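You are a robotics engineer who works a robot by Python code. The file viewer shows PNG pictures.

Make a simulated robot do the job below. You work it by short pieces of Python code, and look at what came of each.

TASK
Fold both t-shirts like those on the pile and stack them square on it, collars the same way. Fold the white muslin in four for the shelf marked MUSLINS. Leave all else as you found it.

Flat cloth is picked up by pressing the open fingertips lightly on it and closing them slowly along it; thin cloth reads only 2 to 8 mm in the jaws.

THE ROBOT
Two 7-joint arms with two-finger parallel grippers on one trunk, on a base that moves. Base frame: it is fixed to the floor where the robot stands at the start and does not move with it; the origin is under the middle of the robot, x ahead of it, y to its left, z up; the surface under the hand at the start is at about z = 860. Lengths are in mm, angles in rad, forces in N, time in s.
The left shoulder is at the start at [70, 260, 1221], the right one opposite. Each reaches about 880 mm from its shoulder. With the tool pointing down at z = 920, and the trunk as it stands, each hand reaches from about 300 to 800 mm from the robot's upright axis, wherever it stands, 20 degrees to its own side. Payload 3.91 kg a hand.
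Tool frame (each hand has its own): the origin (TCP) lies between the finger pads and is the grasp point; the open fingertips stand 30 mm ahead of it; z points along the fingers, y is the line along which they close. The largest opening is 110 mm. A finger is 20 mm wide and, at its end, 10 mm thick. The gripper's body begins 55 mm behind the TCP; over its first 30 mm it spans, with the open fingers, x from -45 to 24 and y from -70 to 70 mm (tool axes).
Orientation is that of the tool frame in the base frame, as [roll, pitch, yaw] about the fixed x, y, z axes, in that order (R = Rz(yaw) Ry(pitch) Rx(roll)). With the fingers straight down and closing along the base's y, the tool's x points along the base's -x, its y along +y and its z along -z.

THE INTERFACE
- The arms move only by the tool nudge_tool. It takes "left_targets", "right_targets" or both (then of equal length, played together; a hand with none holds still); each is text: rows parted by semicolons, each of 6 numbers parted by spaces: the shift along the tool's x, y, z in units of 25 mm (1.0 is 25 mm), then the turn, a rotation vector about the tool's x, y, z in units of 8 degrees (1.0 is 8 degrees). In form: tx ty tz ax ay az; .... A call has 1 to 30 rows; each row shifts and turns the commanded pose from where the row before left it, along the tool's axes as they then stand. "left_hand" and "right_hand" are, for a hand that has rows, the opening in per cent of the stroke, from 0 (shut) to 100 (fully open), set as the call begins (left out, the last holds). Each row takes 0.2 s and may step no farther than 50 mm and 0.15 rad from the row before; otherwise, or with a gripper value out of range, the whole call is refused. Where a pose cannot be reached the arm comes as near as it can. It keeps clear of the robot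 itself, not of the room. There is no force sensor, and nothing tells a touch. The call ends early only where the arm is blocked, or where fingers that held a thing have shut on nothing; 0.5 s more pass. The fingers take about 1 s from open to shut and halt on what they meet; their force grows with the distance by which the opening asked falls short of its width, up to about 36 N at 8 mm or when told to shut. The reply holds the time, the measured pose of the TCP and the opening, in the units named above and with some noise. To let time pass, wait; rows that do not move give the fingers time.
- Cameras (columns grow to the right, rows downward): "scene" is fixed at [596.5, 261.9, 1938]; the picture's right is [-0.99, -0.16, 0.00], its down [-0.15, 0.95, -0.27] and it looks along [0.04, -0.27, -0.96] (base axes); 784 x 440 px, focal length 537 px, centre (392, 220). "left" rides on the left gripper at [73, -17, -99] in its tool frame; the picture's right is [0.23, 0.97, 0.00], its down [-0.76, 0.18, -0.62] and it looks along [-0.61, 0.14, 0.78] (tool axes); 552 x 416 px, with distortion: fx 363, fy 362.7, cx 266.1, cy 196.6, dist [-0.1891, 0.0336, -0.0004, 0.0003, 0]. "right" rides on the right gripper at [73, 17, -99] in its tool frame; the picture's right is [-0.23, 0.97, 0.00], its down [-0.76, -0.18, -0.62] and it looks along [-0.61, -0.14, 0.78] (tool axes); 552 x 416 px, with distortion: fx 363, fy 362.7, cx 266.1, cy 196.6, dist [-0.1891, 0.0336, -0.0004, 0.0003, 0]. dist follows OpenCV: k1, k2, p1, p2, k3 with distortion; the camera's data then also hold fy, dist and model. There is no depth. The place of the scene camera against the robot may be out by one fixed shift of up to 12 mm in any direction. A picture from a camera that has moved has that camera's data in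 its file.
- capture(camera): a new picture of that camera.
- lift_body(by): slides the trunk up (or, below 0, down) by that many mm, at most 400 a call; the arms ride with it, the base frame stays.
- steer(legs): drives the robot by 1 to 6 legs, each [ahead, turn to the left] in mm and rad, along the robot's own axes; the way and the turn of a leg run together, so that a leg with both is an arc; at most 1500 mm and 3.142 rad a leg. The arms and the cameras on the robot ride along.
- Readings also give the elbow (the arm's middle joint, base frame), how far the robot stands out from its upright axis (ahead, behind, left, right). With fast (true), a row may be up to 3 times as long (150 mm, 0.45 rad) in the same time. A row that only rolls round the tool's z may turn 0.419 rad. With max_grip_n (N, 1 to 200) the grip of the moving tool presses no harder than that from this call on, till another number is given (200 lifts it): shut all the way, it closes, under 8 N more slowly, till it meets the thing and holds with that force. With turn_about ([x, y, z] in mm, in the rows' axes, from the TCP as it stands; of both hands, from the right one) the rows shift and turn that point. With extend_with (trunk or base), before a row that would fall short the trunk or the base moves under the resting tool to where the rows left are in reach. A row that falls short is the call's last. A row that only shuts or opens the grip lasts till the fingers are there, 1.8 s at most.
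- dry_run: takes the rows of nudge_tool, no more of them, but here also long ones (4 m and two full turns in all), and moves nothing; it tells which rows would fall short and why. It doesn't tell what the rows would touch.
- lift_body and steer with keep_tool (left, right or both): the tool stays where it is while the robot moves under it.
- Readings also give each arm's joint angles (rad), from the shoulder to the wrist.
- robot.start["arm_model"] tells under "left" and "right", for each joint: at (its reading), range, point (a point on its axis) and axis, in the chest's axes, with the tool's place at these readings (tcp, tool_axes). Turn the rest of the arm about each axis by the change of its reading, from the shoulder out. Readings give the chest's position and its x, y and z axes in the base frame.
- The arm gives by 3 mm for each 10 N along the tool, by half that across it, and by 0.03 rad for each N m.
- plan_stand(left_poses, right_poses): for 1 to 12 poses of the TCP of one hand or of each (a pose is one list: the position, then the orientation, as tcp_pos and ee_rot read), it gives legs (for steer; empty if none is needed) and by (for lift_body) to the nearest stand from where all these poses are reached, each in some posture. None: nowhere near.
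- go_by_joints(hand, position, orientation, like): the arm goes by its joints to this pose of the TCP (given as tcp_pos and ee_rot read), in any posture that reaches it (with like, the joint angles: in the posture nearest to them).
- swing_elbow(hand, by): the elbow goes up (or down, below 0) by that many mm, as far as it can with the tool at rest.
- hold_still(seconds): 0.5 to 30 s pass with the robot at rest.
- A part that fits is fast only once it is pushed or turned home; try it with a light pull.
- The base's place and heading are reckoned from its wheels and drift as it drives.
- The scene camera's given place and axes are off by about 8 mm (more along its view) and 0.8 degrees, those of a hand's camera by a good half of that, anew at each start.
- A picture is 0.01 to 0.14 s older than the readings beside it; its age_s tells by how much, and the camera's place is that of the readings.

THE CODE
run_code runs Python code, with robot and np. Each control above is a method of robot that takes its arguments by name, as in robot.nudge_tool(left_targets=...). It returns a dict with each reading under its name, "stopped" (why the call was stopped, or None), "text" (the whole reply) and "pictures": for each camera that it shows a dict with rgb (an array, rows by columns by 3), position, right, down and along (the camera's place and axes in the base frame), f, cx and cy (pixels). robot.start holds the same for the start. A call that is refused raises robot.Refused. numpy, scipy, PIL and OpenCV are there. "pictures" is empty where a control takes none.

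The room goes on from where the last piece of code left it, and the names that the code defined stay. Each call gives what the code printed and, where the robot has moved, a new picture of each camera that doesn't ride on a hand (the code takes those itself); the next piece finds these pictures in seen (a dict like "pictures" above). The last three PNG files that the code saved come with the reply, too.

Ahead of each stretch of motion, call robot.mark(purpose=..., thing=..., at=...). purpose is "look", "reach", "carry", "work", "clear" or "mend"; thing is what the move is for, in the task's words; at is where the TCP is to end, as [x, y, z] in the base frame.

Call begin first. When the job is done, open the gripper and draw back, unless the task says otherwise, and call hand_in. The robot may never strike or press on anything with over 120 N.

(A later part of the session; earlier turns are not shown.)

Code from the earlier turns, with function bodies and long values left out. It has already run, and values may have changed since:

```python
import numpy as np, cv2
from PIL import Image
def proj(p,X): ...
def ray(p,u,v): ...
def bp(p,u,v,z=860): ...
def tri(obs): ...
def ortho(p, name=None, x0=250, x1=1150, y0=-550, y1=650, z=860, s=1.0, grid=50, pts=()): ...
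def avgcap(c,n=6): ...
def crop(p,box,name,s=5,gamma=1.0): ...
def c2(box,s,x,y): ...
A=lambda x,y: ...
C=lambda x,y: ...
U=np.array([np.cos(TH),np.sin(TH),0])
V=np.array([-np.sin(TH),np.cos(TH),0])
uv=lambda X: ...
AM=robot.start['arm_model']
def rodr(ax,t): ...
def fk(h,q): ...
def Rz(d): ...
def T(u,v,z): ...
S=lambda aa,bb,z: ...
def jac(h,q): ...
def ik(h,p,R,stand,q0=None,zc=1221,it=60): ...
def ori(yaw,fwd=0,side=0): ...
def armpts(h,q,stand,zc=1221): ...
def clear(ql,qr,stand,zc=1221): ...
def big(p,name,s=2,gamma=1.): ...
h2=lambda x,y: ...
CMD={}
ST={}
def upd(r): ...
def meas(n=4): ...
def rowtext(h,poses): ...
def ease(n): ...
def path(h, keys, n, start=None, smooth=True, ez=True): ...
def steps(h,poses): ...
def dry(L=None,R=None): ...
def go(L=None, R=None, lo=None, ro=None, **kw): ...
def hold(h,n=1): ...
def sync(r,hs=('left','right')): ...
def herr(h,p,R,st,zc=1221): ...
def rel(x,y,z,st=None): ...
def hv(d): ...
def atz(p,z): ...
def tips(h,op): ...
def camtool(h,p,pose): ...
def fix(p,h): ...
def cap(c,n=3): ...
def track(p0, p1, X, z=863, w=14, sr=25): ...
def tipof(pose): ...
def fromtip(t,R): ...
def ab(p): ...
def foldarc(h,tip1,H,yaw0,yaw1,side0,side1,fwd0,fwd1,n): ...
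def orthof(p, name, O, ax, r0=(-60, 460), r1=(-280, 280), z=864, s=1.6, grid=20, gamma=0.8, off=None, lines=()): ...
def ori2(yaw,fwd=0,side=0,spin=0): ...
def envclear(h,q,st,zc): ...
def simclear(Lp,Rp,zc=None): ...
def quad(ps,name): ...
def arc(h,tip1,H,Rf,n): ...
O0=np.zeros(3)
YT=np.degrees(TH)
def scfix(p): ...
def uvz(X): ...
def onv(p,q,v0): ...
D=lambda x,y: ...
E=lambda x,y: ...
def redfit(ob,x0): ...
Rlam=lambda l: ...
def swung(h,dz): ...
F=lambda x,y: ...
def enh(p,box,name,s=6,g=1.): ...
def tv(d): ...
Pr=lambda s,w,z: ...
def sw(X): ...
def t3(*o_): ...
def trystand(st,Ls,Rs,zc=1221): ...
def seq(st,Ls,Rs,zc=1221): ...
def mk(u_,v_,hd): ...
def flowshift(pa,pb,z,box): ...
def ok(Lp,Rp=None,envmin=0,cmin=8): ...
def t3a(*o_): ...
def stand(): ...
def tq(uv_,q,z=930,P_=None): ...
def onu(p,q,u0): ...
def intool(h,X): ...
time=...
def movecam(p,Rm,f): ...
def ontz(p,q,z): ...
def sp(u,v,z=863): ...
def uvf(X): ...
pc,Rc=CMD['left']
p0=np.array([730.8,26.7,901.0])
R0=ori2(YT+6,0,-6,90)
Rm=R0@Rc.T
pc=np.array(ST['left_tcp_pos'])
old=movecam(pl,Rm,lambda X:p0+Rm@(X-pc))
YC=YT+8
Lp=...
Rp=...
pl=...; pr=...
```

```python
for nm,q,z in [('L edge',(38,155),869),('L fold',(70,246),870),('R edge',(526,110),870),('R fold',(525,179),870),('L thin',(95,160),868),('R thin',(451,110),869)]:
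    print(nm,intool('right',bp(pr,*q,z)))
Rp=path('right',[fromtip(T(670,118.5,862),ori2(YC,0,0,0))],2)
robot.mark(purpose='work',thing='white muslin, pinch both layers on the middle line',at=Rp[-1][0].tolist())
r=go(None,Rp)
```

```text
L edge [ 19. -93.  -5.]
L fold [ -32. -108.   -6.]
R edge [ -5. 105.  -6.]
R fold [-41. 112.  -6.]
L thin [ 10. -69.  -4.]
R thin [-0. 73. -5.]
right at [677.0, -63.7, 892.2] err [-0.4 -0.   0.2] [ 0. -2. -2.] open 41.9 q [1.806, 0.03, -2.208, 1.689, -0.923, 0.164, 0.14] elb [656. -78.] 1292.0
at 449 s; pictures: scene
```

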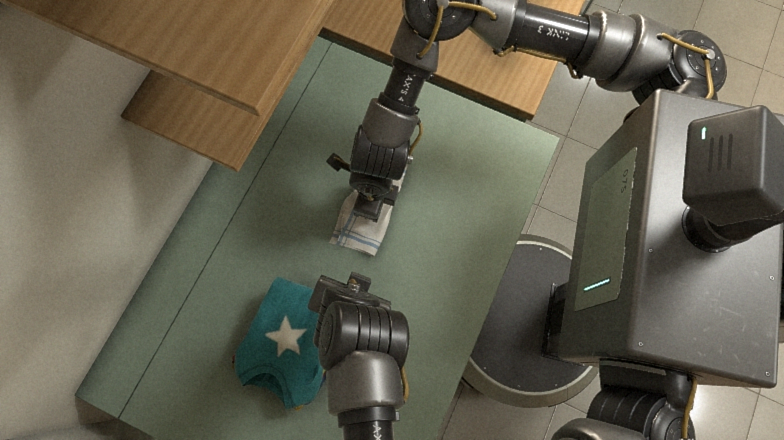

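```python
Rp=[fromtip(T(670,118.5,861.2),ori2(YC,0,0,0))]*11
r=go(None,Rp,ro=0,max_grip_n=7)
pl=cap('left',2); pr=cap('right',2); ps=cap('scene',3)
crop(pl,(180,50,380,250),'l.png',5,.8); big(pr,'r.png',2,.8); orthof(ps,'s.png',O0,U,r0=(560,800),r1=(-40,300),z=863,s=3)
```

```text
right at [676.7, -63.8, 892.2] err [-0.7 -0.1  1. ] [ 1. -2. -2.] open 2.8 q [1.806, 0.033, -2.204, 1.689, -0.923, 0.162, 0.14] elb [656. -79.] 1291.0
at 454 s; pictures: scene, l.png, r.png, s.png
```

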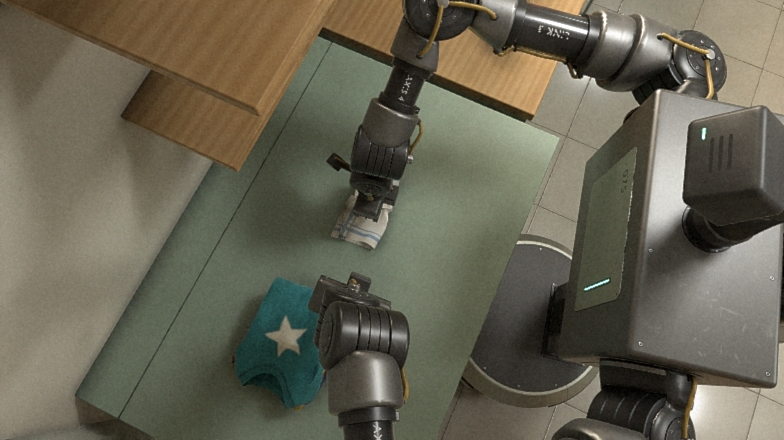

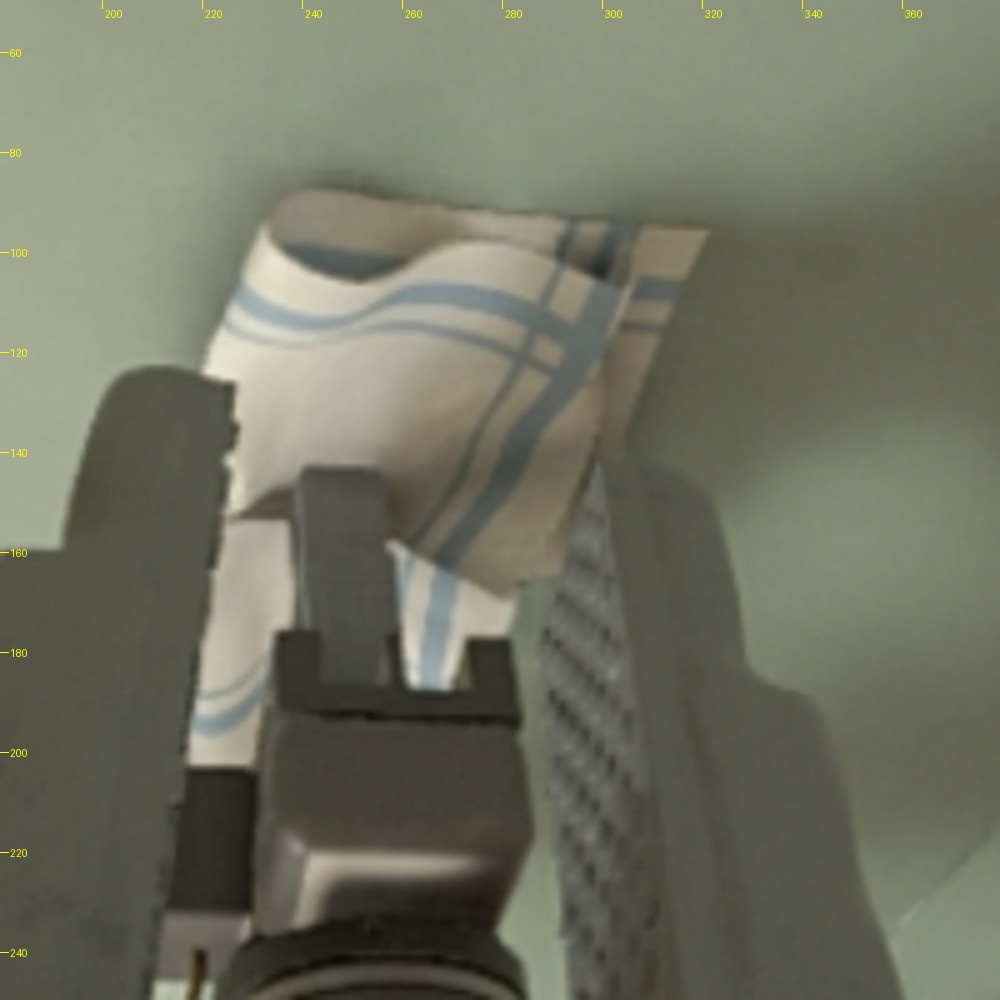

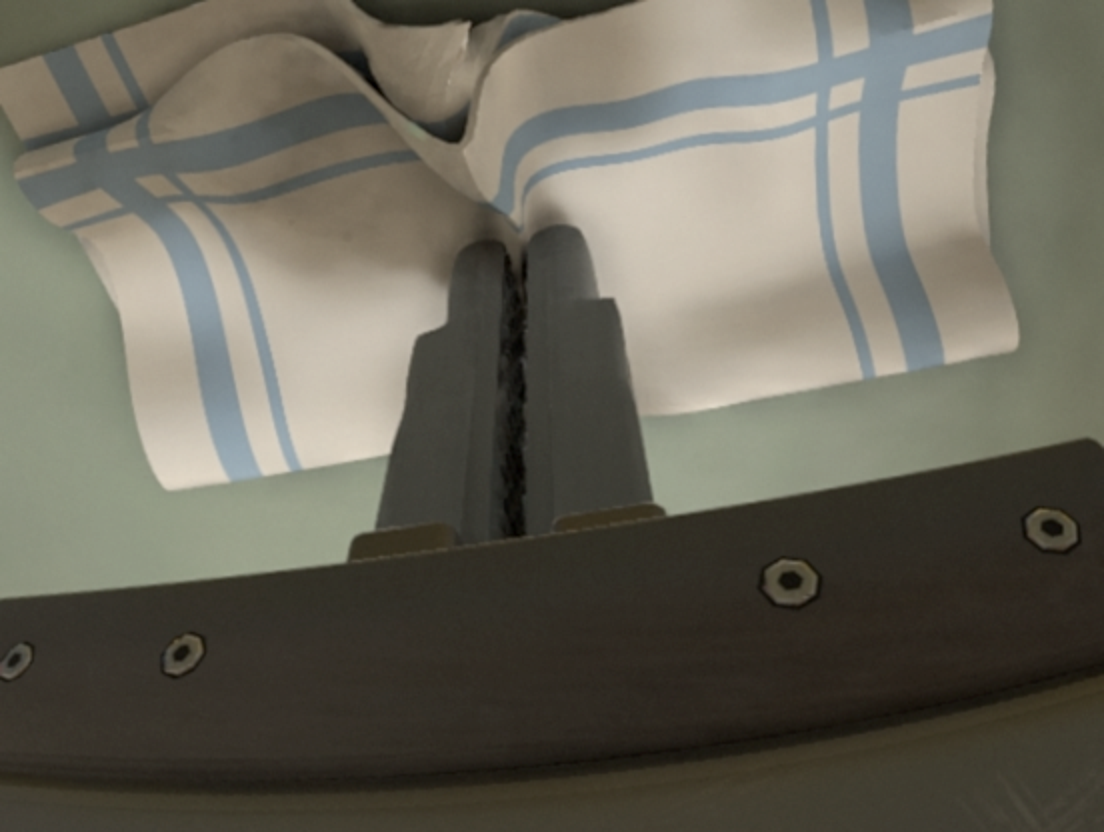

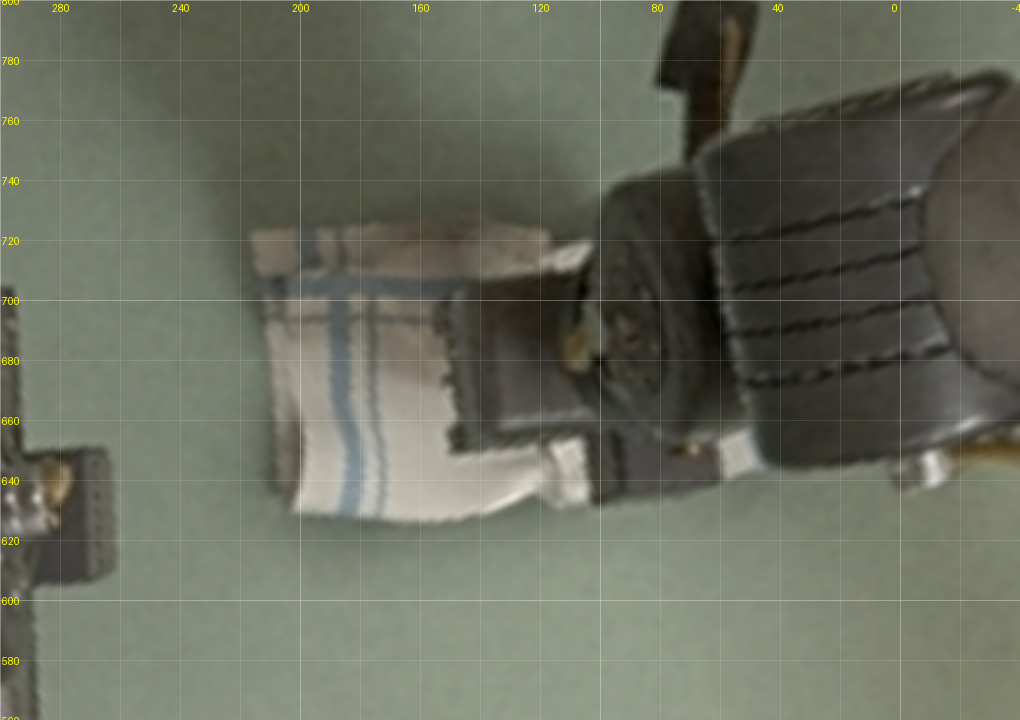

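```python
Rp=path('right',[fromtip(T(670,118.5,915),ori2(YC,0,0,0))],6)
robot.mark(purpose='work',thing='white muslin, second fold by lifting its middle',at=Rp[-1][0].tolist())
r=go(None,Rp,ro=0,max_grip_n=20)
pl=cap('left',2); pr=cap('right',2); ps=cap('scene',3)
crop(pl,(180,50,380,250),'l.png',5,.8); big(pr,'r.png',2,.8); orthof(ps,'s.png',O0,U,r0=(560,800),r1=(-40,300),z=863,s=3)
```

```text
right at [676.7, -63.9, 944.7] err [-0.7 -0.2 -0.3] [ 1. -2. -2.] open 2.8 q [1.904, 0.059, -2.143, 1.742, -0.976, 0.237, 0.161] elb [649. -90.] 1329.0
at 456 s; pictures: scene, l.png, r.png, s.png
```

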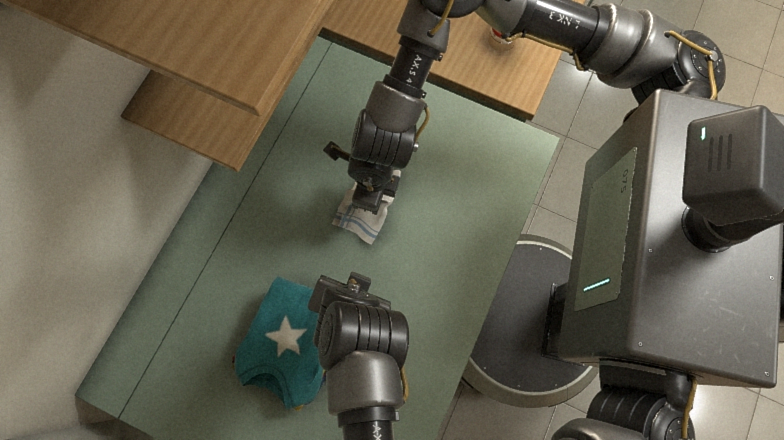

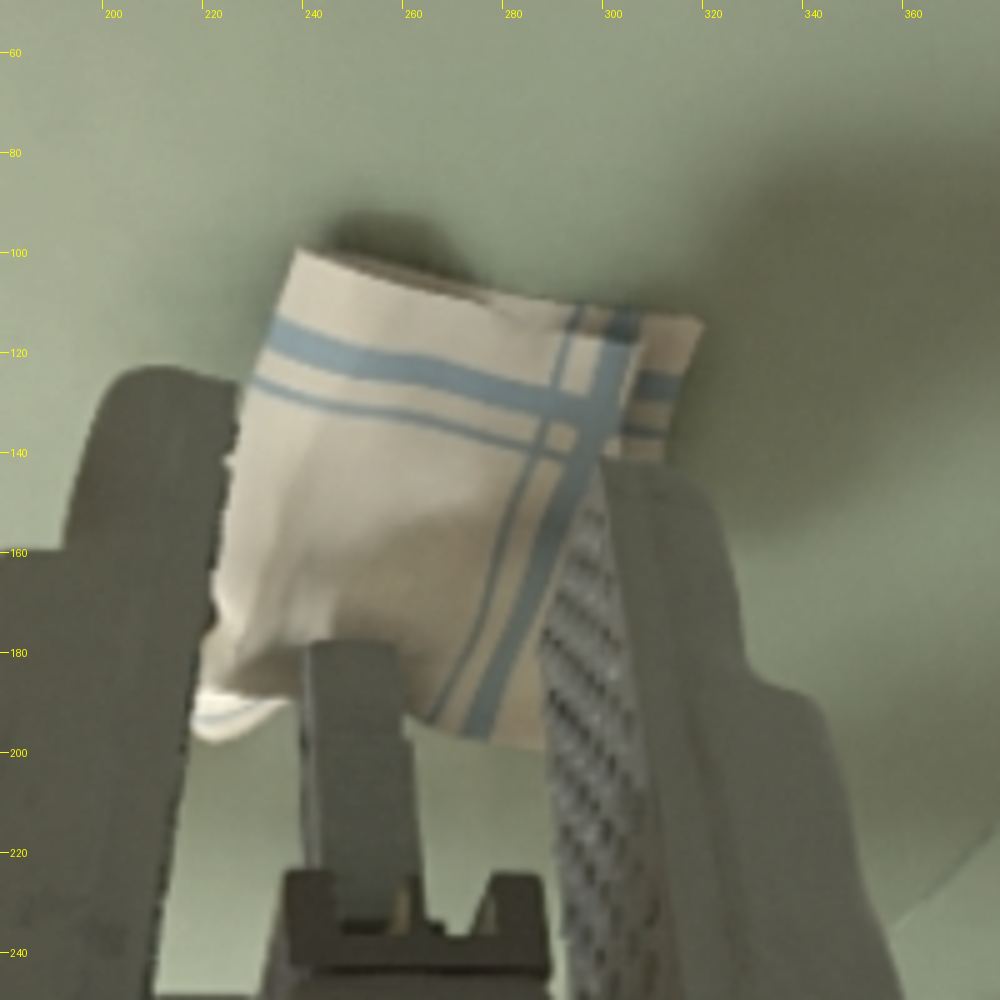

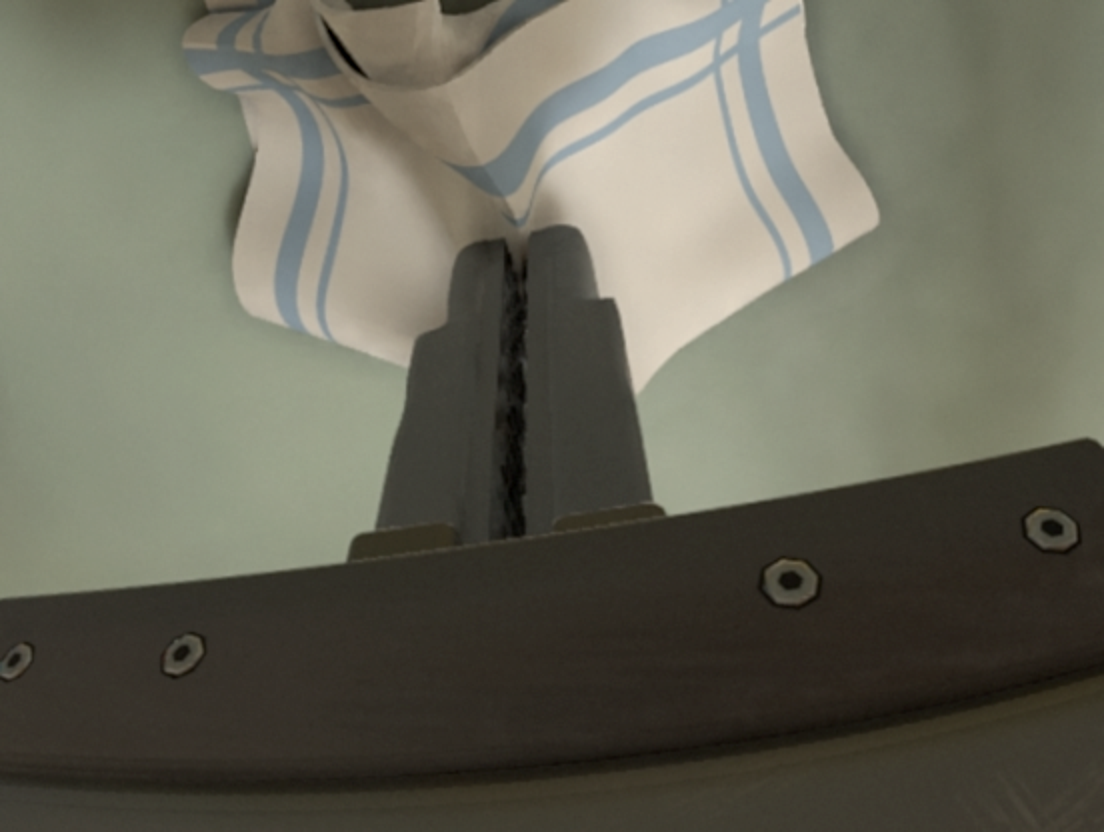

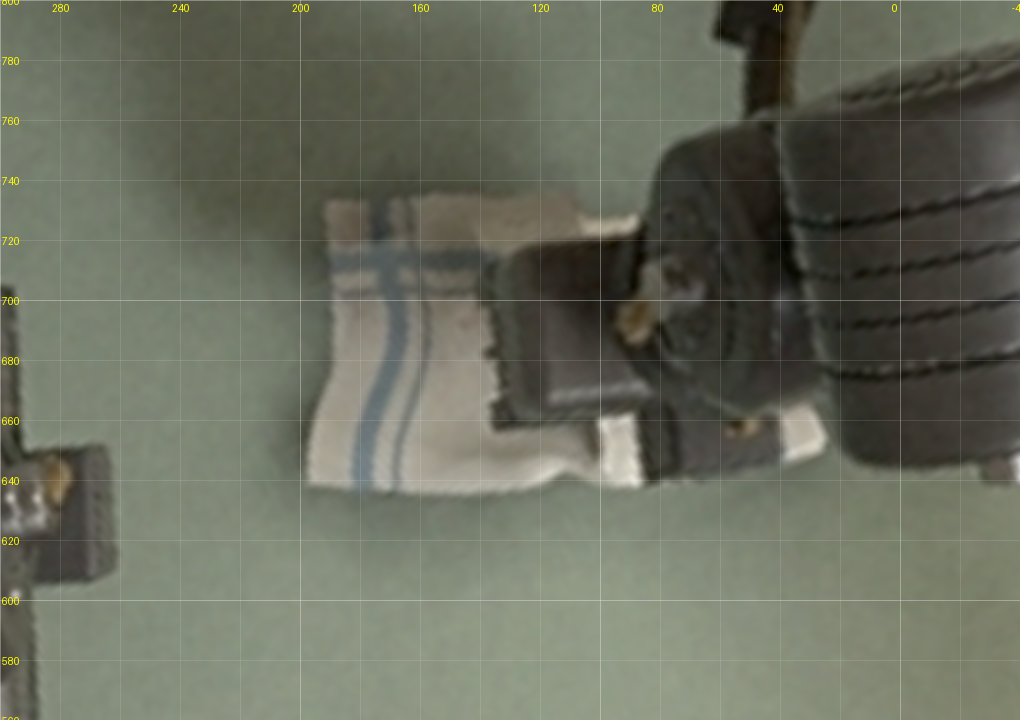

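```python
Rp=path('right',[fromtip(T(668,118.5,985),ori2(YC,0,0,0))],7)
robot.mark(purpose='work',thing='white muslin, second fold by lifting its middle',at=Rp[-1][0].tolist())
r=go(None,Rp)
time.sleep(.6)
pl=cap('left',2); pr=cap('right',2); ps=cap('scene',3)
crop(pl,(160,90,380,290),'l.png',5,.8); big(pr,'r.png',2,.8); crop(ps,(310,120,440,270),'s.png',7,.8)
```

```text
right at [674.9, -63.6, 1015.0] err [-0.6 -0.5  0. ] [ 1. -2. -2.] open 2.8 q [2.044, 0.086, -2.084, 1.778, -1.018, 0.367, 0.178] elb [ 633. -102.] 1380.0
at 459 s; pictures: scene, l.png, r.png, s.png
```

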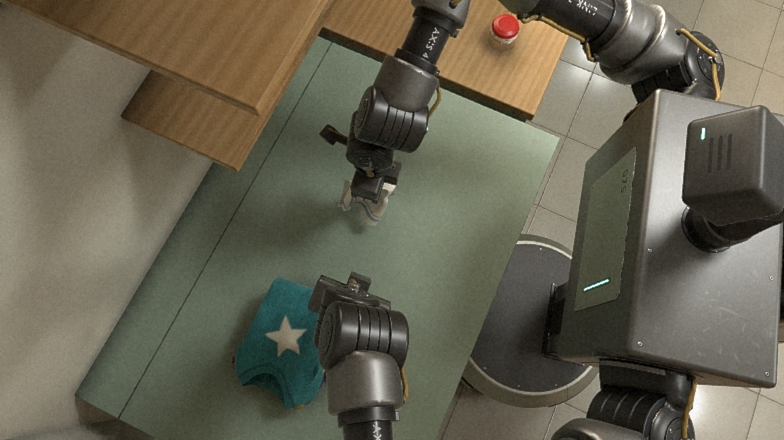

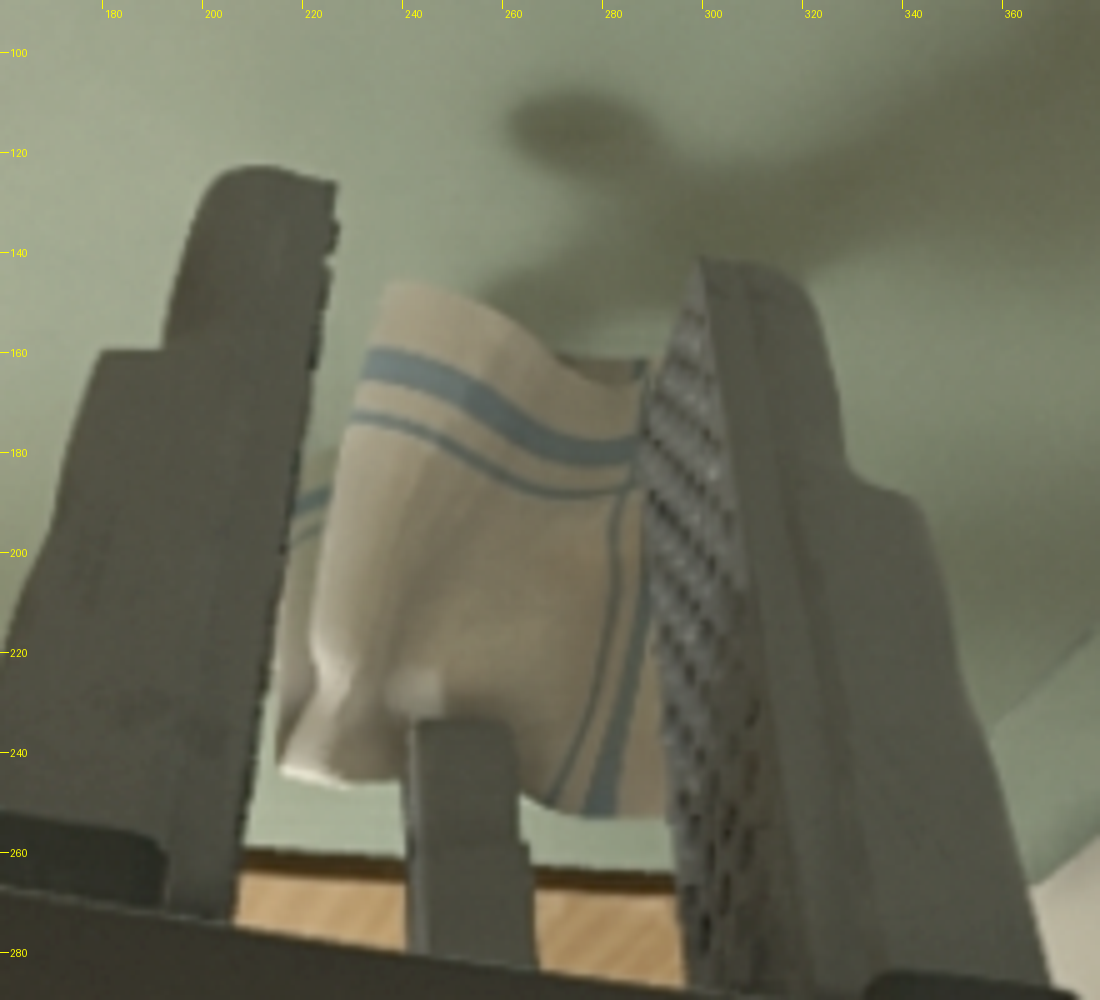

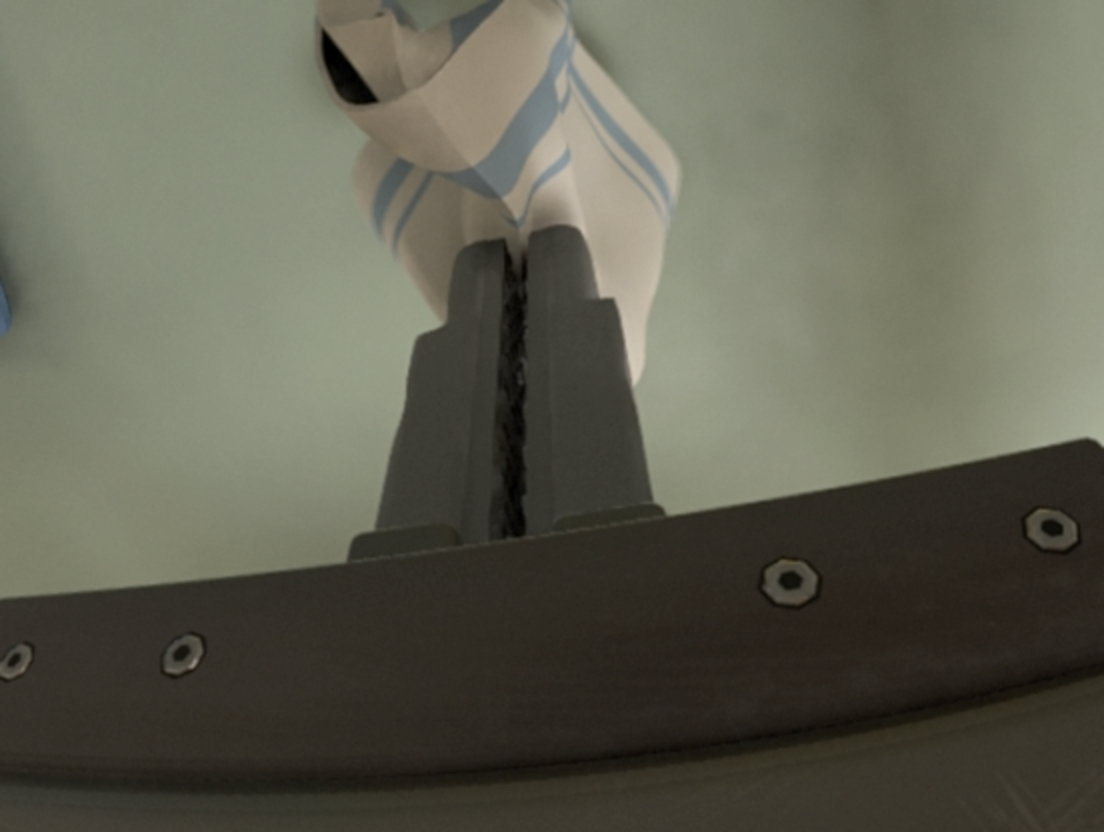

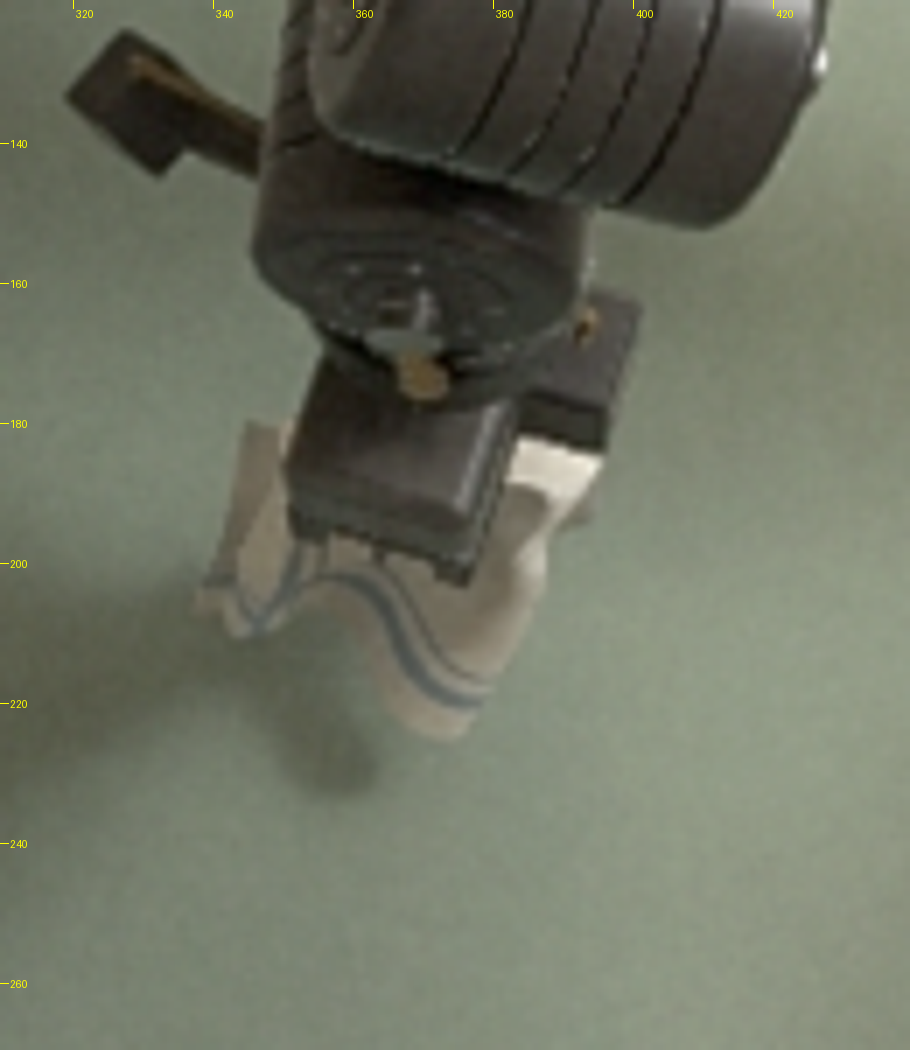

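```python
pr0=cap('right',1); pcR,RcR=CMD['right']
def camat(pose,p=pr0,p_=pcR,R_=RcR):
    Rm=pose[1]@R_.T; return movecam(p,Rm,lambda X:pose[0]+Rm@(X-p_))
lab=[T(1025,-40,1300),T(1025,30,1300),T(1025,100,1300)]
for u,v,z,f,yw,sp_ in [(750,-20,1320,70,0,-90),(750,-20,1320,70,-10,-90),(740,0,1290,75,-10,-90),(740,0,1290,75,-20,-90),(740,60,1290,75,10,90),(740,60,1290,75,0,90)]:
    pose=fromtip(T(u,v,z),ori2(YT+yw,f,0,sp_))
    q,e=ik('right',*pose,stand(),np.array(ST['right_joint angles']))
    print((u,v,z,f,yw,sp_),[proj(camat(pose),X).round().tolist() for X in lab],q,round(e),{k:round(d) for k,d in envclear('right',q,stand(),1221).items() if d<150})
for u,v,z,f in [(950,20,1310,70),(900,20,1240,60),(865,20,1215,55),(840,20,1215,50)]:
  for sp_ in(-90,90):
    pose=fromtip(T(u,v,z),ori2(YT,f,0,sp_))
    q,e=ik('right',*pose,stand(),np.array(ST['right_joint angles']))
    print((u,v,z,f,sp_),q,round(e),{k:round(d) for k,d in envclear('right',q,stand(),1221).items() if d<150})
```

```text
(750, -20, 1320, 70, 0, -90) [[189.0, 12.0], [209.0, 74.0], [227.0, 128.0]] [ 2.69  0.3  -2.04  2.32 -1.45 -0.31  2.12] 0 {'up': 39}
(750, -20, 1320, 70, -10, -90) [[203.0, 55.0], [224.0, 115.0], [243.0, 168.0]] [ 2.74  0.13 -2.14  2.23 -1.45 -0.19  2.26] 0 {'up': 39}
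(740, 0, 1290, 75, -10, -90) [[192.0, 39.0], [212.0, 99.0], [231.0, 153.0]] [ 2.72 -0.07 -2.22  2.32 -1.45 -0.25  2.54] 0 {'up': 79}
(740, 0, 1290, 75, -20, -90) [[206.0, 82.0], [226.0, 140.0], [245.0, 194.0]] [ 2.73 -0.19 -2.27  2.19 -1.45 -0.08  2.56] 0 {'up': 77}
(740, 60, 1290, 75, 10, 90) [[358.0, 128.0], [353.0, 68.0], [346.0, 3.0]] [ 2.73  0.04 -2.21  2.35 -1.22 -0.53 -0.86] 0 {'up': 79}
(740, 60, 1290, 75, 0, 90) [[356.0, 83.0], [348.0, 22.0], [338.0, -46.0]] [ 2.76 -0.12 -2.24  2.27 -1.27 -0.35 -0.71] 0 {'up': 80}
(950, 20, 1310, 70, -90) [ 2.28  0.32 -2.01  1.54 -1.16 -0.52  1.36] 0 {'low': 63, 'up': -29, 'back': 116}
(950, 20, 1310, 70, 90) [ 2.52  0.11 -2.54  1.61 -0.78 -0.3  -1.53] 0 {'low': 63, 'up': -12, 'back': 116}
(900, 20, 1240, 60, -90) [ 2.29  0.32 -2.03  1.73 -1.25 -0.42  1.56] 0 {'low': 20, 'up': 14}
(900, 20, 1240, 60, 90) [ 2.53  0.11 -2.52  1.78 -0.82 -0.25 -1.41] 0 {'low': 20, 'up': 28}
(865, 20, 1215, 55, -90) [ 2.31  0.32 -2.03  1.84 -1.29 -0.34  1.67] 0 {'low': 35, 'up': 38}
(865, 20, 1215, 55, 90) [ 2.53  0.14 -2.46  1.88 -0.88 -0.21 -1.35] 0 {'low': 35, 'up': 48}
(840, 20, 1215, 50, -90) [ 2.34  0.32 -2.01  1.87 -1.31 -0.22  1.69] 0 {'low': 57, 'up': 43}
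(840, 20, 1215, 50, 90) [ 2.56  0.16 -2.4   1.91 -0.92 -0.11 -1.35] 0 {'low': 57, 'up': 52}
at 459 s; pictures: none, as the robot has not moved
```

```python
print(ST['trunk travel left (down, up)'],ST['chest position'],ST['stands out'])
def simpath(h,poses,q,zc):
    out=[]
    for p in poses:
        q,e=ik(h,*p,stand(),q,zc); ec=envclear(h,q,stand(),zc); lo_,hi_=np.array(AM[h]['range']).T
        P,RR,pts,_=fk(h,q); st=stand(); el=Rz(np.degrees(st[2]))@pts[3]+np.array([st[0],st[1],zc])
        out.append((round(e),round(ec['up']),round(ec['low']),round(float(np.min(np.minimum(q-lo_,hi_-q))),2),uvz(el).tolist(),q.round(2)))
    return out
for zc in (1221,1140,1080,1020):
  for sp_ in (-90,90):
    q,e=ik('right',*CMD['right'],stand(),np.array(ST['right_joint angles']),zc)
    P1=path('right',[fromtip(T(690,70,1130),ori2(YT,30,0,sp_/2)),fromtip(T(760,20,1315),ori2(YT,72,0,sp_))],14)
    P2=path('right',[fromtip(T(950,20,1315),ori2(YT,75,0,sp_))],6,start=P1[-1])
    P3=path('right',[fromtip(T(900,20,1250),ori2(YT,62,0,sp_)),fromtip(T(860,20,1215),ori2(YT,52,0,sp_))],6,start=P2[-1])
    o_=simpath('right',P1+P2+P3,q,zc)
    print(zc,sp_,'err',max(x[0] for x in o_),'up',min(x[1] for x in o_),'low',min(x[2] for x in o_),'jm',min(x[3] for x in o_)); print('   ',o_[13],'\n   ',o_[19])
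```

```text
[-731.0, 209.0] [184.0, 22.4, 1220.7] [590.0, 280.0, 520.0, 340.0]
1221 -90 err 0 up -13 low 27 jm 0.02
    (0, 43, 161, 0.02, [488.0, -165.0, 1548.0], array([ 2.65,  0.17, -2.06,  2.24, -1.45, -0.35,  2.18])) 
    (0, -13, 58, 0.4, [581.0, -190.0, 1469.0], array([ 2.35,  0.28, -2.17,  1.61, -1.06, -0.57,  1.46]))
1221 90 err 0 up -8 low 27 jm 0.17
    (0, 43, 161, 0.17, [458.0, -152.0, 1563.0], array([ 2.74,  0.11, -2.19,  2.24, -1.29, -0.34, -0.96])) 
    (0, -8, 58, 0.24, [563.0, -173.0, 1489.0], array([ 2.42,  0.22, -2.32,  1.62, -0.96, -0.51, -1.61]))
1140 -90 err 0 up 0 low 27 jm 0.02
    (0, 43, 161, 0.02, [465.0, -202.0, 1478.0], array([ 2.73,  0.25, -1.96,  2.05, -1.45, -0.22,  1.88])) 
    (0, 0, 58, 0.38, [559.0, -191.0, 1411.0], array([ 2.43,  0.27, -2.1 ,  1.45, -1.08, -0.42,  1.3 ]))
1140 90 err 0 up 8 low 27 jm 0.09
    (0, 43, 161, 0.09, [415.0, -185.0, 1500.0], array([ 2.88,  0.17, -2.19,  2.06, -1.2 , -0.17, -1.23])) 
    (0, 8, 58, 0.22, [530.0, -168.0, 1438.0], array([ 2.54,  0.18, -2.35,  1.48, -0.92, -0.31, -1.71]))
1080 -90 err 0 up 10 low 27 jm 0.02
    (0, 43, 161, 0.02, [448.0, -211.0, 1425.0], array([ 2.78,  0.27, -1.92,  1.87, -1.44, -0.14,  1.68])) 
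    (0, 10, 58, 0.38, [543.0, -179.0, 1367.0], array([ 2.48,  0.24, -2.08,  1.28, -1.08, -0.3 ,  1.18]))
1080 90 err 0 up 20 low 27 jm 0.02
    (0, 43, 161, 0.02, [392.0, -194.0, 1446.0], array([ 2.95,  0.19, -2.19,  1.9 , -1.17, -0.04, -1.41])) 
    (0, 20, 58, 0.2, [511.0, -158.0, 1392.0], array([ 2.6 ,  0.15, -2.37,  1.33, -0.9 , -0.15, -1.81]))
1020 -90 err 0 up 22 low 27 jm 0.05
    (0, 43, 161, 0.05, [427.0, -206.0, 1374.0], array([ 2.84,  0.25, -1.93,  1.66, -1.42, -0.05,  1.48])) 
    (0, 22, 58, 0.4, [525.0, -155.0, 1321.0], array([ 2.53,  0.16, -2.11,  1.06, -1.07, -0.14,  1.06]))
1020 90 err 0 up 29 low 27 jm 0.02
    (0, 43, 161, 0.02, [391.0, -197.0, 1386.0], array([ 2.95,  0.2 , -2.12,  1.69, -1.23,  0.04, -1.61])) 
    (0, 29, 58, 0.26, [506.0, -144.0, 1334.0], array([ 2.6 ,  0.11, -2.31,  1.1 , -0.95, -0.03, -1.97]))
at 459 s; pictures: none, as the robot has not moved
```

```python
rng=np.random.default_rng(0); lo_,hi_=np.array(AM['right']['range']).T
for zc in (1221,1120):
  for sp_ in (-90,90):
    pose=fromtip(T(950,20,1300),ori2(YT,75,0,sp_)); sol=[]
    for k in range(120):
        q,e=ik('right',*pose,stand(),rng.uniform(lo_,hi_),zc,100)
        if e<1:
            P,RR,pts,_=fk('right',q); st=stand(); f=lambda x:uvz(Rz(np.degrees(st[2]))@x+np.array([st[0],st[1],zc])).tolist()
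            ec=envclear('right',q,st,zc); sol.append((f(pts[3])[2],round(ec['up']),round(ec['low']),f(pts[3]),f(pts[4]),q.round(2)))
    sol.sort(key=lambda x:x[0]); print(zc,sp_,len(sol))
    for s_ in sol[::max(1,len(sol)//8)]: print('   ',s_[1:])
```

```text
1221 -90 39
    (55, 43, [660.0, -162.0, 1121.0], [729.0, -40.0, 1308.0], array([ 1.22,  0.22, -0.48,  1.7 , -0.33, -1.63, -0.69]))
    (55, 43, [661.0, -171.0, 1124.0], [725.0, -24.0, 1294.0], array([ 1.24,  0.26, -0.61,  1.71,  0.09, -1.63, -0.97]))
    (55, 43, [662.0, -139.0, 1133.0], [739.0, -55.0, 1338.0], array([ 1.26,  0.15, -0.3 ,  1.64, -0.98, -1.65, -0.23]))
    (55, 43, [668.0, -168.0, 1153.0], [723.0, 21.0, 1281.0], array([ 1.33,  0.27, -0.9 ,  1.65,  0.96, -1.65, -1.58]))
    (55, 43, [672.0, -154.0, 1181.0], [728.0, 48.0, 1285.0], array([ 1.42,  0.24, -1.04,  1.56,  1.44, -1.69, -1.94]))
    (-16, 43, [645.0, -219.0, 1357.0], [707.0, -3.0, 1425.0], array([ 1.95,  0.41, -1.47,  1.56, -1.45, -0.92,  1.19]))
    (-16, 43, [644.0, -219.0, 1361.0], [706.0, -2.0, 1424.0], array([ 1.96,  0.41, -1.49,  1.56, -1.43, -0.91,  1.2 ]))
    (-15, 43, [639.0, -219.0, 1372.0], [704.0, -0.0, 1424.0], array([ 2.  ,  0.41, -1.57,  1.57, -1.4 , -0.87,  1.23]))
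    (-12, 43, [624.0, -216.0, 1403.0], [698.0, 6.0, 1422.0], array([ 2.11,  0.39, -1.76,  1.59, -1.3 , -0.78,  1.3 ]))
    (3, 43, [566.0, -169.0, 1487.0], [683.0, 20.0, 1412.0], array([ 2.41,  0.21, -2.35,  1.65, -0.95, -0.53,  1.57]))
1221 90 36
    (55, 43, [661.0, -166.0, 1121.0], [728.0, -35.0, 1303.0], array([ 1.23,  0.24, -0.52,  1.71, -0.19, -1.63,  2.36]))
    (55, 43, [661.0, -158.0, 1122.0], [731.0, -44.0, 1314.0], array([ 1.23,  0.21, -0.44,  1.7 , -0.47, -1.63,  2.55]))
    (55, 43, [661.0, -151.0, 1125.0], [734.0, -49.0, 1323.0], array([ 1.23,  0.19, -0.38,  1.68, -0.67, -1.64,  2.69]))
    (55, 43, [663.0, -135.0, 1137.0], [741.0, -56.0, 1343.0], array([ 1.27,  0.14, -0.27,  1.63, -1.08, -1.66,  2.98]))
    (55, 43, [663.0, -134.0, 1137.0], [741.0, -56.0, 1343.0], array([ 1.27,  0.14, -0.27,  1.63, -1.08, -1.66,  2.98]))
    (55, 43, [665.0, -173.0, 1140.0], [723.0, 4.0, 1282.0], array([ 1.29,  0.27, -0.8 ,  1.68,  0.66, -1.64,  1.78]))
    (55, 43, [672.0, -154.0, 1180.0], [728.0, 47.0, 1285.0], array([ 1.42,  0.24, -1.04,  1.56,  1.43, -1.69,  1.21]))
    (-16, 43, [643.0, -219.0, 1362.0], [706.0, -2.0, 1424.0], array([ 1.97,  0.41, -1.5 ,  1.56, -1.43, -0.91, -1.94]))
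    (-13, 43, [629.0, -217.0, 1393.0], [700.0, 4.0, 1423.0], array([ 2.08,  0.4 , -1.7 ,  1.58, -1.33, -0.81, -1.86]))
1120 -90 39
    (55, 43, [671.0, -126.0, 1092.0], [730.0, -28.0, 1296.0], array([ 1.42,  0.13, -0.39,  1.55, -0.24, -1.69, -0.9 ]))
    (55, 43, [671.0, -132.0, 1095.0], [728.0, -9.0, 1286.0], array([ 1.43,  0.16, -0.52,  1.55,  0.17, -1.68, -1.18]))
    (55, 43, [672.0, -134.0, 1106.0], [727.0, 12.0, 1280.0], array([ 1.47,  0.17, -0.65,  1.52,  0.58, -1.69, -1.47]))
    (55, 43, [668.0, -100.0, 1123.0], [745.0, -55.0, 1339.0], array([ 1.5 ,  0.04, -0.14,  1.41, -1.19, -1.72, -0.2 ]))
    (55, 43, [671.0, -121.0, 1137.0], [730.0, 50.0, 1286.0], array([ 1.56,  0.14, -0.84,  1.4 ,  1.24, -1.72, -1.98]))
    (55, 43, [670.0, -120.0, 1138.0], [731.0, 51.0, 1286.0], array([ 1.56,  0.14, -0.84,  1.4 ,  1.26, -1.72, -1.99]))
    (-5, 43, [620.0, -205.0, 1312.0], [696.0, -9.0, 1416.0], array([ 2.11,  0.36, -1.44,  1.35, -1.42, -0.77,  1.02]))
    (-4, 43, [615.0, -206.0, 1320.0], [694.0, -7.0, 1415.0], array([ 2.14,  0.36, -1.5 ,  1.36, -1.39, -0.74,  1.04]))
    (13, 43, [557.0, -190.0, 1393.0], [677.0, 11.0, 1404.0], array([ 2.44,  0.27, -2.1 ,  1.44, -1.08, -0.41,  1.29]))
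    (21, 43, [528.0, -167.0, 1419.0], [671.0, 16.0, 1398.0], array([ 2.55,  0.18, -2.35,  1.47, -0.92, -0.3 ,  1.42]))
1120 90 51
    (55, 43, [671.0, -131.0, 1093.0], [728.0, -16.0, 1289.0], array([ 1.43,  0.15, -0.48,  1.55,  0.02, -1.68,  2.06]))
    (55, 43, [672.0, -134.0, 1099.0], [727.0, -0.0, 1283.0], array([ 1.44,  0.16, -0.58,  1.54,  0.35, -1.69,  1.84]))
    (55, 43, [669.0, -110.0, 1107.0], [739.0, -49.0, 1322.0], array([ 1.46,  0.07, -0.21,  1.48, -0.87, -1.7 ,  2.7 ]))
    (55, 43, [672.0, -127.0, 1125.0], [728.0, 37.0, 1282.0], array([ 1.52,  0.16, -0.78,  1.45,  1.01, -1.71,  1.35]))
    (55, 43, [669.0, -115.0, 1147.0], [733.0, 59.0, 1290.0], array([ 1.59,  0.13, -0.87,  1.36,  1.4 , -1.73,  1.04]))
    (55, 43, [669.0, -113.0, 1150.0], [733.0, 61.0, 1291.0], array([ 1.6 ,  0.13, -0.88,  1.34,  1.44, -1.74,  1.  ]))
    (-6, 43, [620.0, -204.0, 1311.0], [696.0, -9.0, 1416.0], array([ 2.11,  0.35, -1.43,  1.35, -1.42, -0.78, -2.13]))
    (18, 43, [540.0, -178.0, 1409.0], [673.0, 15.0, 1400.0], array([ 2.5 ,  0.22, -2.25,  1.46, -0.99, -0.34, -1.78]))
    (27, 43, [505.0, -143.0, 1435.0], [669.0, 19.0, 1393.0], array([ 2.62,  0.1 , -2.54,  1.49, -0.78, -0.22, -1.61]))
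at 459 s; pictures: none, as the robot has not moved
```

```python
q0=np.array(ST['right_joint angles']); st=stand(); Rb=Rz(np.degrees(st[2])); off=np.array([st[0],st[1],1221.])
def toolof(q):
    P,RR,pts,_=fk('right',q); return Rb@P+off,Rb@RR,[Rb@p+off for p in pts]
def uvv(x): return np.array([x@U,x@V,x[2]]).round(2)
deep=fromtip(T(950,20,1300),ori2(YT,75,0,-90))
for qd in ([1.24,.26,-.61,1.71,.09,-1.63,-.97],[1.33,.27,-.9,1.65,.96,-1.65,-1.58],[1.26,.15,-.3,1.64,-.98,-1.65,-.23]):
  q=np.array(qd); 
  for u in np.linspace(950,790,6): q,e=ik('right',*fromtip(T(u,20,1310),ori2(YT,75,0,-90)),st,q)
  print('pre',q,round(e))
  for s in np.linspace(0,1,7):
    qq=q0+(q-q0)*s; P,R_,pts=toolof(qq); ec=envclear('right',qq,st,1221)
    print('   ',uvz(P+30*R_[:,2]),'z',uvv(R_[:,2]),'x',uvv(R_[:,0]),'elb',uvz(pts[3]),round(ec['up']),round(ec['low']),round(clear(np.array(ST['left_joint angles']),qq,st)))
for zc in (1221,1140,1080):
  for sp_ in (-90,90):
    q,e=ik('right',*CMD['right'],stand(),q0,zc)
    P1=path('right',[fromtip(T(700,70,1120),ori2(YT,30,0,sp_/2)),fromtip(T(770,20,1290),ori2(YT,78,0,sp_))],14)
    P2=path('right',[fromtip(T(930,20,1288),ori2(YT,82,0,sp_))],6,start=P1[-1])
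    P3=path('right',[fromtip(T(895,20,1248),ori2(YT,70,0,sp_)),fromtip(T(858,20,1215),ori2(YT,58,0,sp_))],6,start=P2[-1])
    o_=simpath('right',P1+P2+P3,q,zc)
    print(zc,sp_,'err',max(x[0] for x in o_),'up',min(x[1] for x in o_),'low',min(x[2] for x in o_),'jm',min(x[3] for x in o_),[x[1:3] for x in o_[17:]])
```

```text
pre [ 1.2   0.28 -0.64  2.19  0.   -1.99 -0.85] 33
    [668. 118. 986.] z [ 0.  0. -1.] x [0.99 0.14 0.  ] elb [ 632. -102. 1381.] 56 73 133
    [ 644.  252. 1013.] z [ 0.1   0.46 -0.88] x [0.9  0.33 0.27] elb [ 651. -108. 1337.] 81 101 40
    [ 632.  344. 1111.] z [ 0.2   0.82 -0.54] x [0.82 0.16 0.54] elb [ 664. -117. 1292.] 119 125 -14
    [ 658.  356. 1239.] z [ 0.4   0.91 -0.13] x [ 0.75 -0.25  0.61] elb [ 671. -129. 1247.] 142 100 14
    [ 719.  284. 1335.] z [0.69 0.71 0.14] x [ 0.6  -0.66  0.45] elb [ 673. -144. 1201.] 91 92 98
    [ 784.  157. 1357.] z [0.93 0.37 0.1 ] x [ 0.34 -0.92  0.19] elb [ 668. -161. 1155.] 39 99 196
    [ 813.   21. 1305.] z [ 0.98  0.05 -0.2 ] x [ 0.05 -1.   -0.01] elb [ 657. -181. 1111.] 56 103 278
pre [ 1.2   0.28 -0.64  2.19  0.   -1.99 -0.85] 33
    [668. 118. 986.] z [ 0.  0. -1.] x [0.99 0.14 0.  ] elb [ 632. -102. 1381.] 56 73 133
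    [ 644.  252. 1013.] z [ 0.1   0.46 -0.88] x [0.9  0.33 0.27] elb [ 651. -108. 1337.] 81 101 40
    [ 632.  344. 1111.] z [ 0.2   0.82 -0.54] x [0.82 0.16 0.54] elb [ 664. -117. 1292.] 119 125 -14
    [ 658.  356. 1239.] z [ 0.4   0.91 -0.13] x [ 0.75 -0.25  0.61] elb [ 671. -129. 1247.] 142 100 14
    [ 719.  284. 1335.] z [0.69 0.71 0.14] x [ 0.6  -0.66  0.45] elb [ 673. -144. 1201.] 91 92 98
    [ 784.  157. 1357.] z [0.93 0.37 0.1 ] x [ 0.34 -0.92  0.19] elb [ 668. -161. 1155.] 39 99 196
    [ 813.   21. 1305.] z [ 0.98  0.05 -0.2 ] x [ 0.05 -1.   -0.01] elb [ 657. -181. 1111.] 56 103 278
pre [ 1.2   0.28 -0.64  2.19  0.   -1.99 -0.85] 33
    [668. 118. 986.] z [ 0.  0. -1.] x [0.99 0.14 0.  ] elb [ 632. -102. 1381.] 56 73 133
    [ 644.  252. 1013.] z [ 0.1   0.46 -0.88] x [0.9  0.33 0.27] elb [ 651. -108. 1337.] 81 101 40
    [ 632.  344. 1111.] z [ 0.2   0.82 -0.54] x [0.82 0.16 0.54] elb [ 664. -117. 1292.] 119 125 -14
    [ 658.  356. 1239.] z [ 0.4   0.91 -0.13] x [ 0.75 -0.25  0.61] elb [ 671. -129. 1247.] 142 100 14
    [ 719.  284. 1335.] z [0.69 0.71 0.14] x [ 0.6  -0.66  0.45] elb [ 673. -144. 1201.] 91 92 98
    [ 784.  157. 1357.] z [0.93 0.37 0.1 ] x [ 0.34 -0.92  0.19] elb [ 668. -161. 1155.] 39 99 196
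    [ 813.   21. 1305.] z [ 0.98  0.05 -0.2 ] x [ 0.05 -1.   -0.01] elb [ 657. -181. 1111.] 56 103 278
1221 -90 err 0 up 37 low 11 jm 0.02 [(68, 36), (47, 21), (37, 18), (40, 14), (44, 11), (49, 15), (52, 24), (55, 33), (57, 39)]
1221 90 err 0 up 39 low 11 jm 0.11 [(71, 36), (50, 21), (39, 18), (42, 14), (46, 11), (51, 15), (55, 24), (58, 33), (59, 39)]
1140 -90 err 0 up 50 low 11 jm 0.02 [(76, 36), (59, 21), (50, 18), (53, 14), (56, 11), (60, 15), (64, 24), (66, 33), (68, 39)]
1140 90 err 0 up 56 low 11 jm 0.14 [(76, 35), (65, 21), (56, 18), (59, 14), (62, 11), (66, 15), (70, 24), (72, 33), (73, 39)]
1080 -90 err 0 up 59 low 11 jm 0.02 [(76, 35), (68, 21), (59, 18), (61, 14), (65, 11), (68, 15), (72, 24), (74, 33), (75, 39)]
1080 90 err 0 up 69 low 11 jm 0.03 [(76, 35), (77, 21), (69, 18), (71, 14), (75, 11), (79, 15), (82, 24), (82, 33), (82, 39)]
at 459 s; pictures: none, as the robot has not moved
```

```python
Rp=path('right',[fromtip(T(712,105,1130),ori2(YT+10,32,0,48)),fromtip(T(775,85,1298),ori2(YT+13,74,0,90))],22)
print([proj(camat(Rp[-1]),X).round().tolist() for X in lab])
if ok(None,Rp,envmin=25):
    robot.mark(purpose='carry',thing='white muslin, folded in four, to the shelf marked MUSLINS',at=Rp[-1][0].tolist())
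    r=go(None,Rp)
    time.sleep(.6)
    pr=cap('right',2); ps=cap('scene',3)
    Image.fromarray(pr['rgb']).resize((1104,832),Image.BICUBIC).rotate(90,expand=True).save('r.png')
    big(ps,'s.png',2)
```

```text
[[354.0, 173.0], [350.0, 112.0], [343.0, 44.0]]
clear 124 at 4 ikerr 0 0 env {'r_low': (69, 2), 'r_up': (52, 2)} qend [ 2.11  0.6  -1.92  2.1  -1.02  0.28  1.41] [ 2.66  0.11 -2.21  2.19 -1.11 -0.54 -1.13]
R steps [17.65  0.12]
every row is in reach
right at [739.7, -123.2, 1306.0] err [-1.2 -0.5 -0.3] [ 4. -3. -5.] open 2.8 q [2.627, 0.131, -2.149, 2.196, -1.185, -0.546, -1.115] elb [ 497. -150.] 1542.0
at 464 s; pictures: scene, r.png, s.png
```

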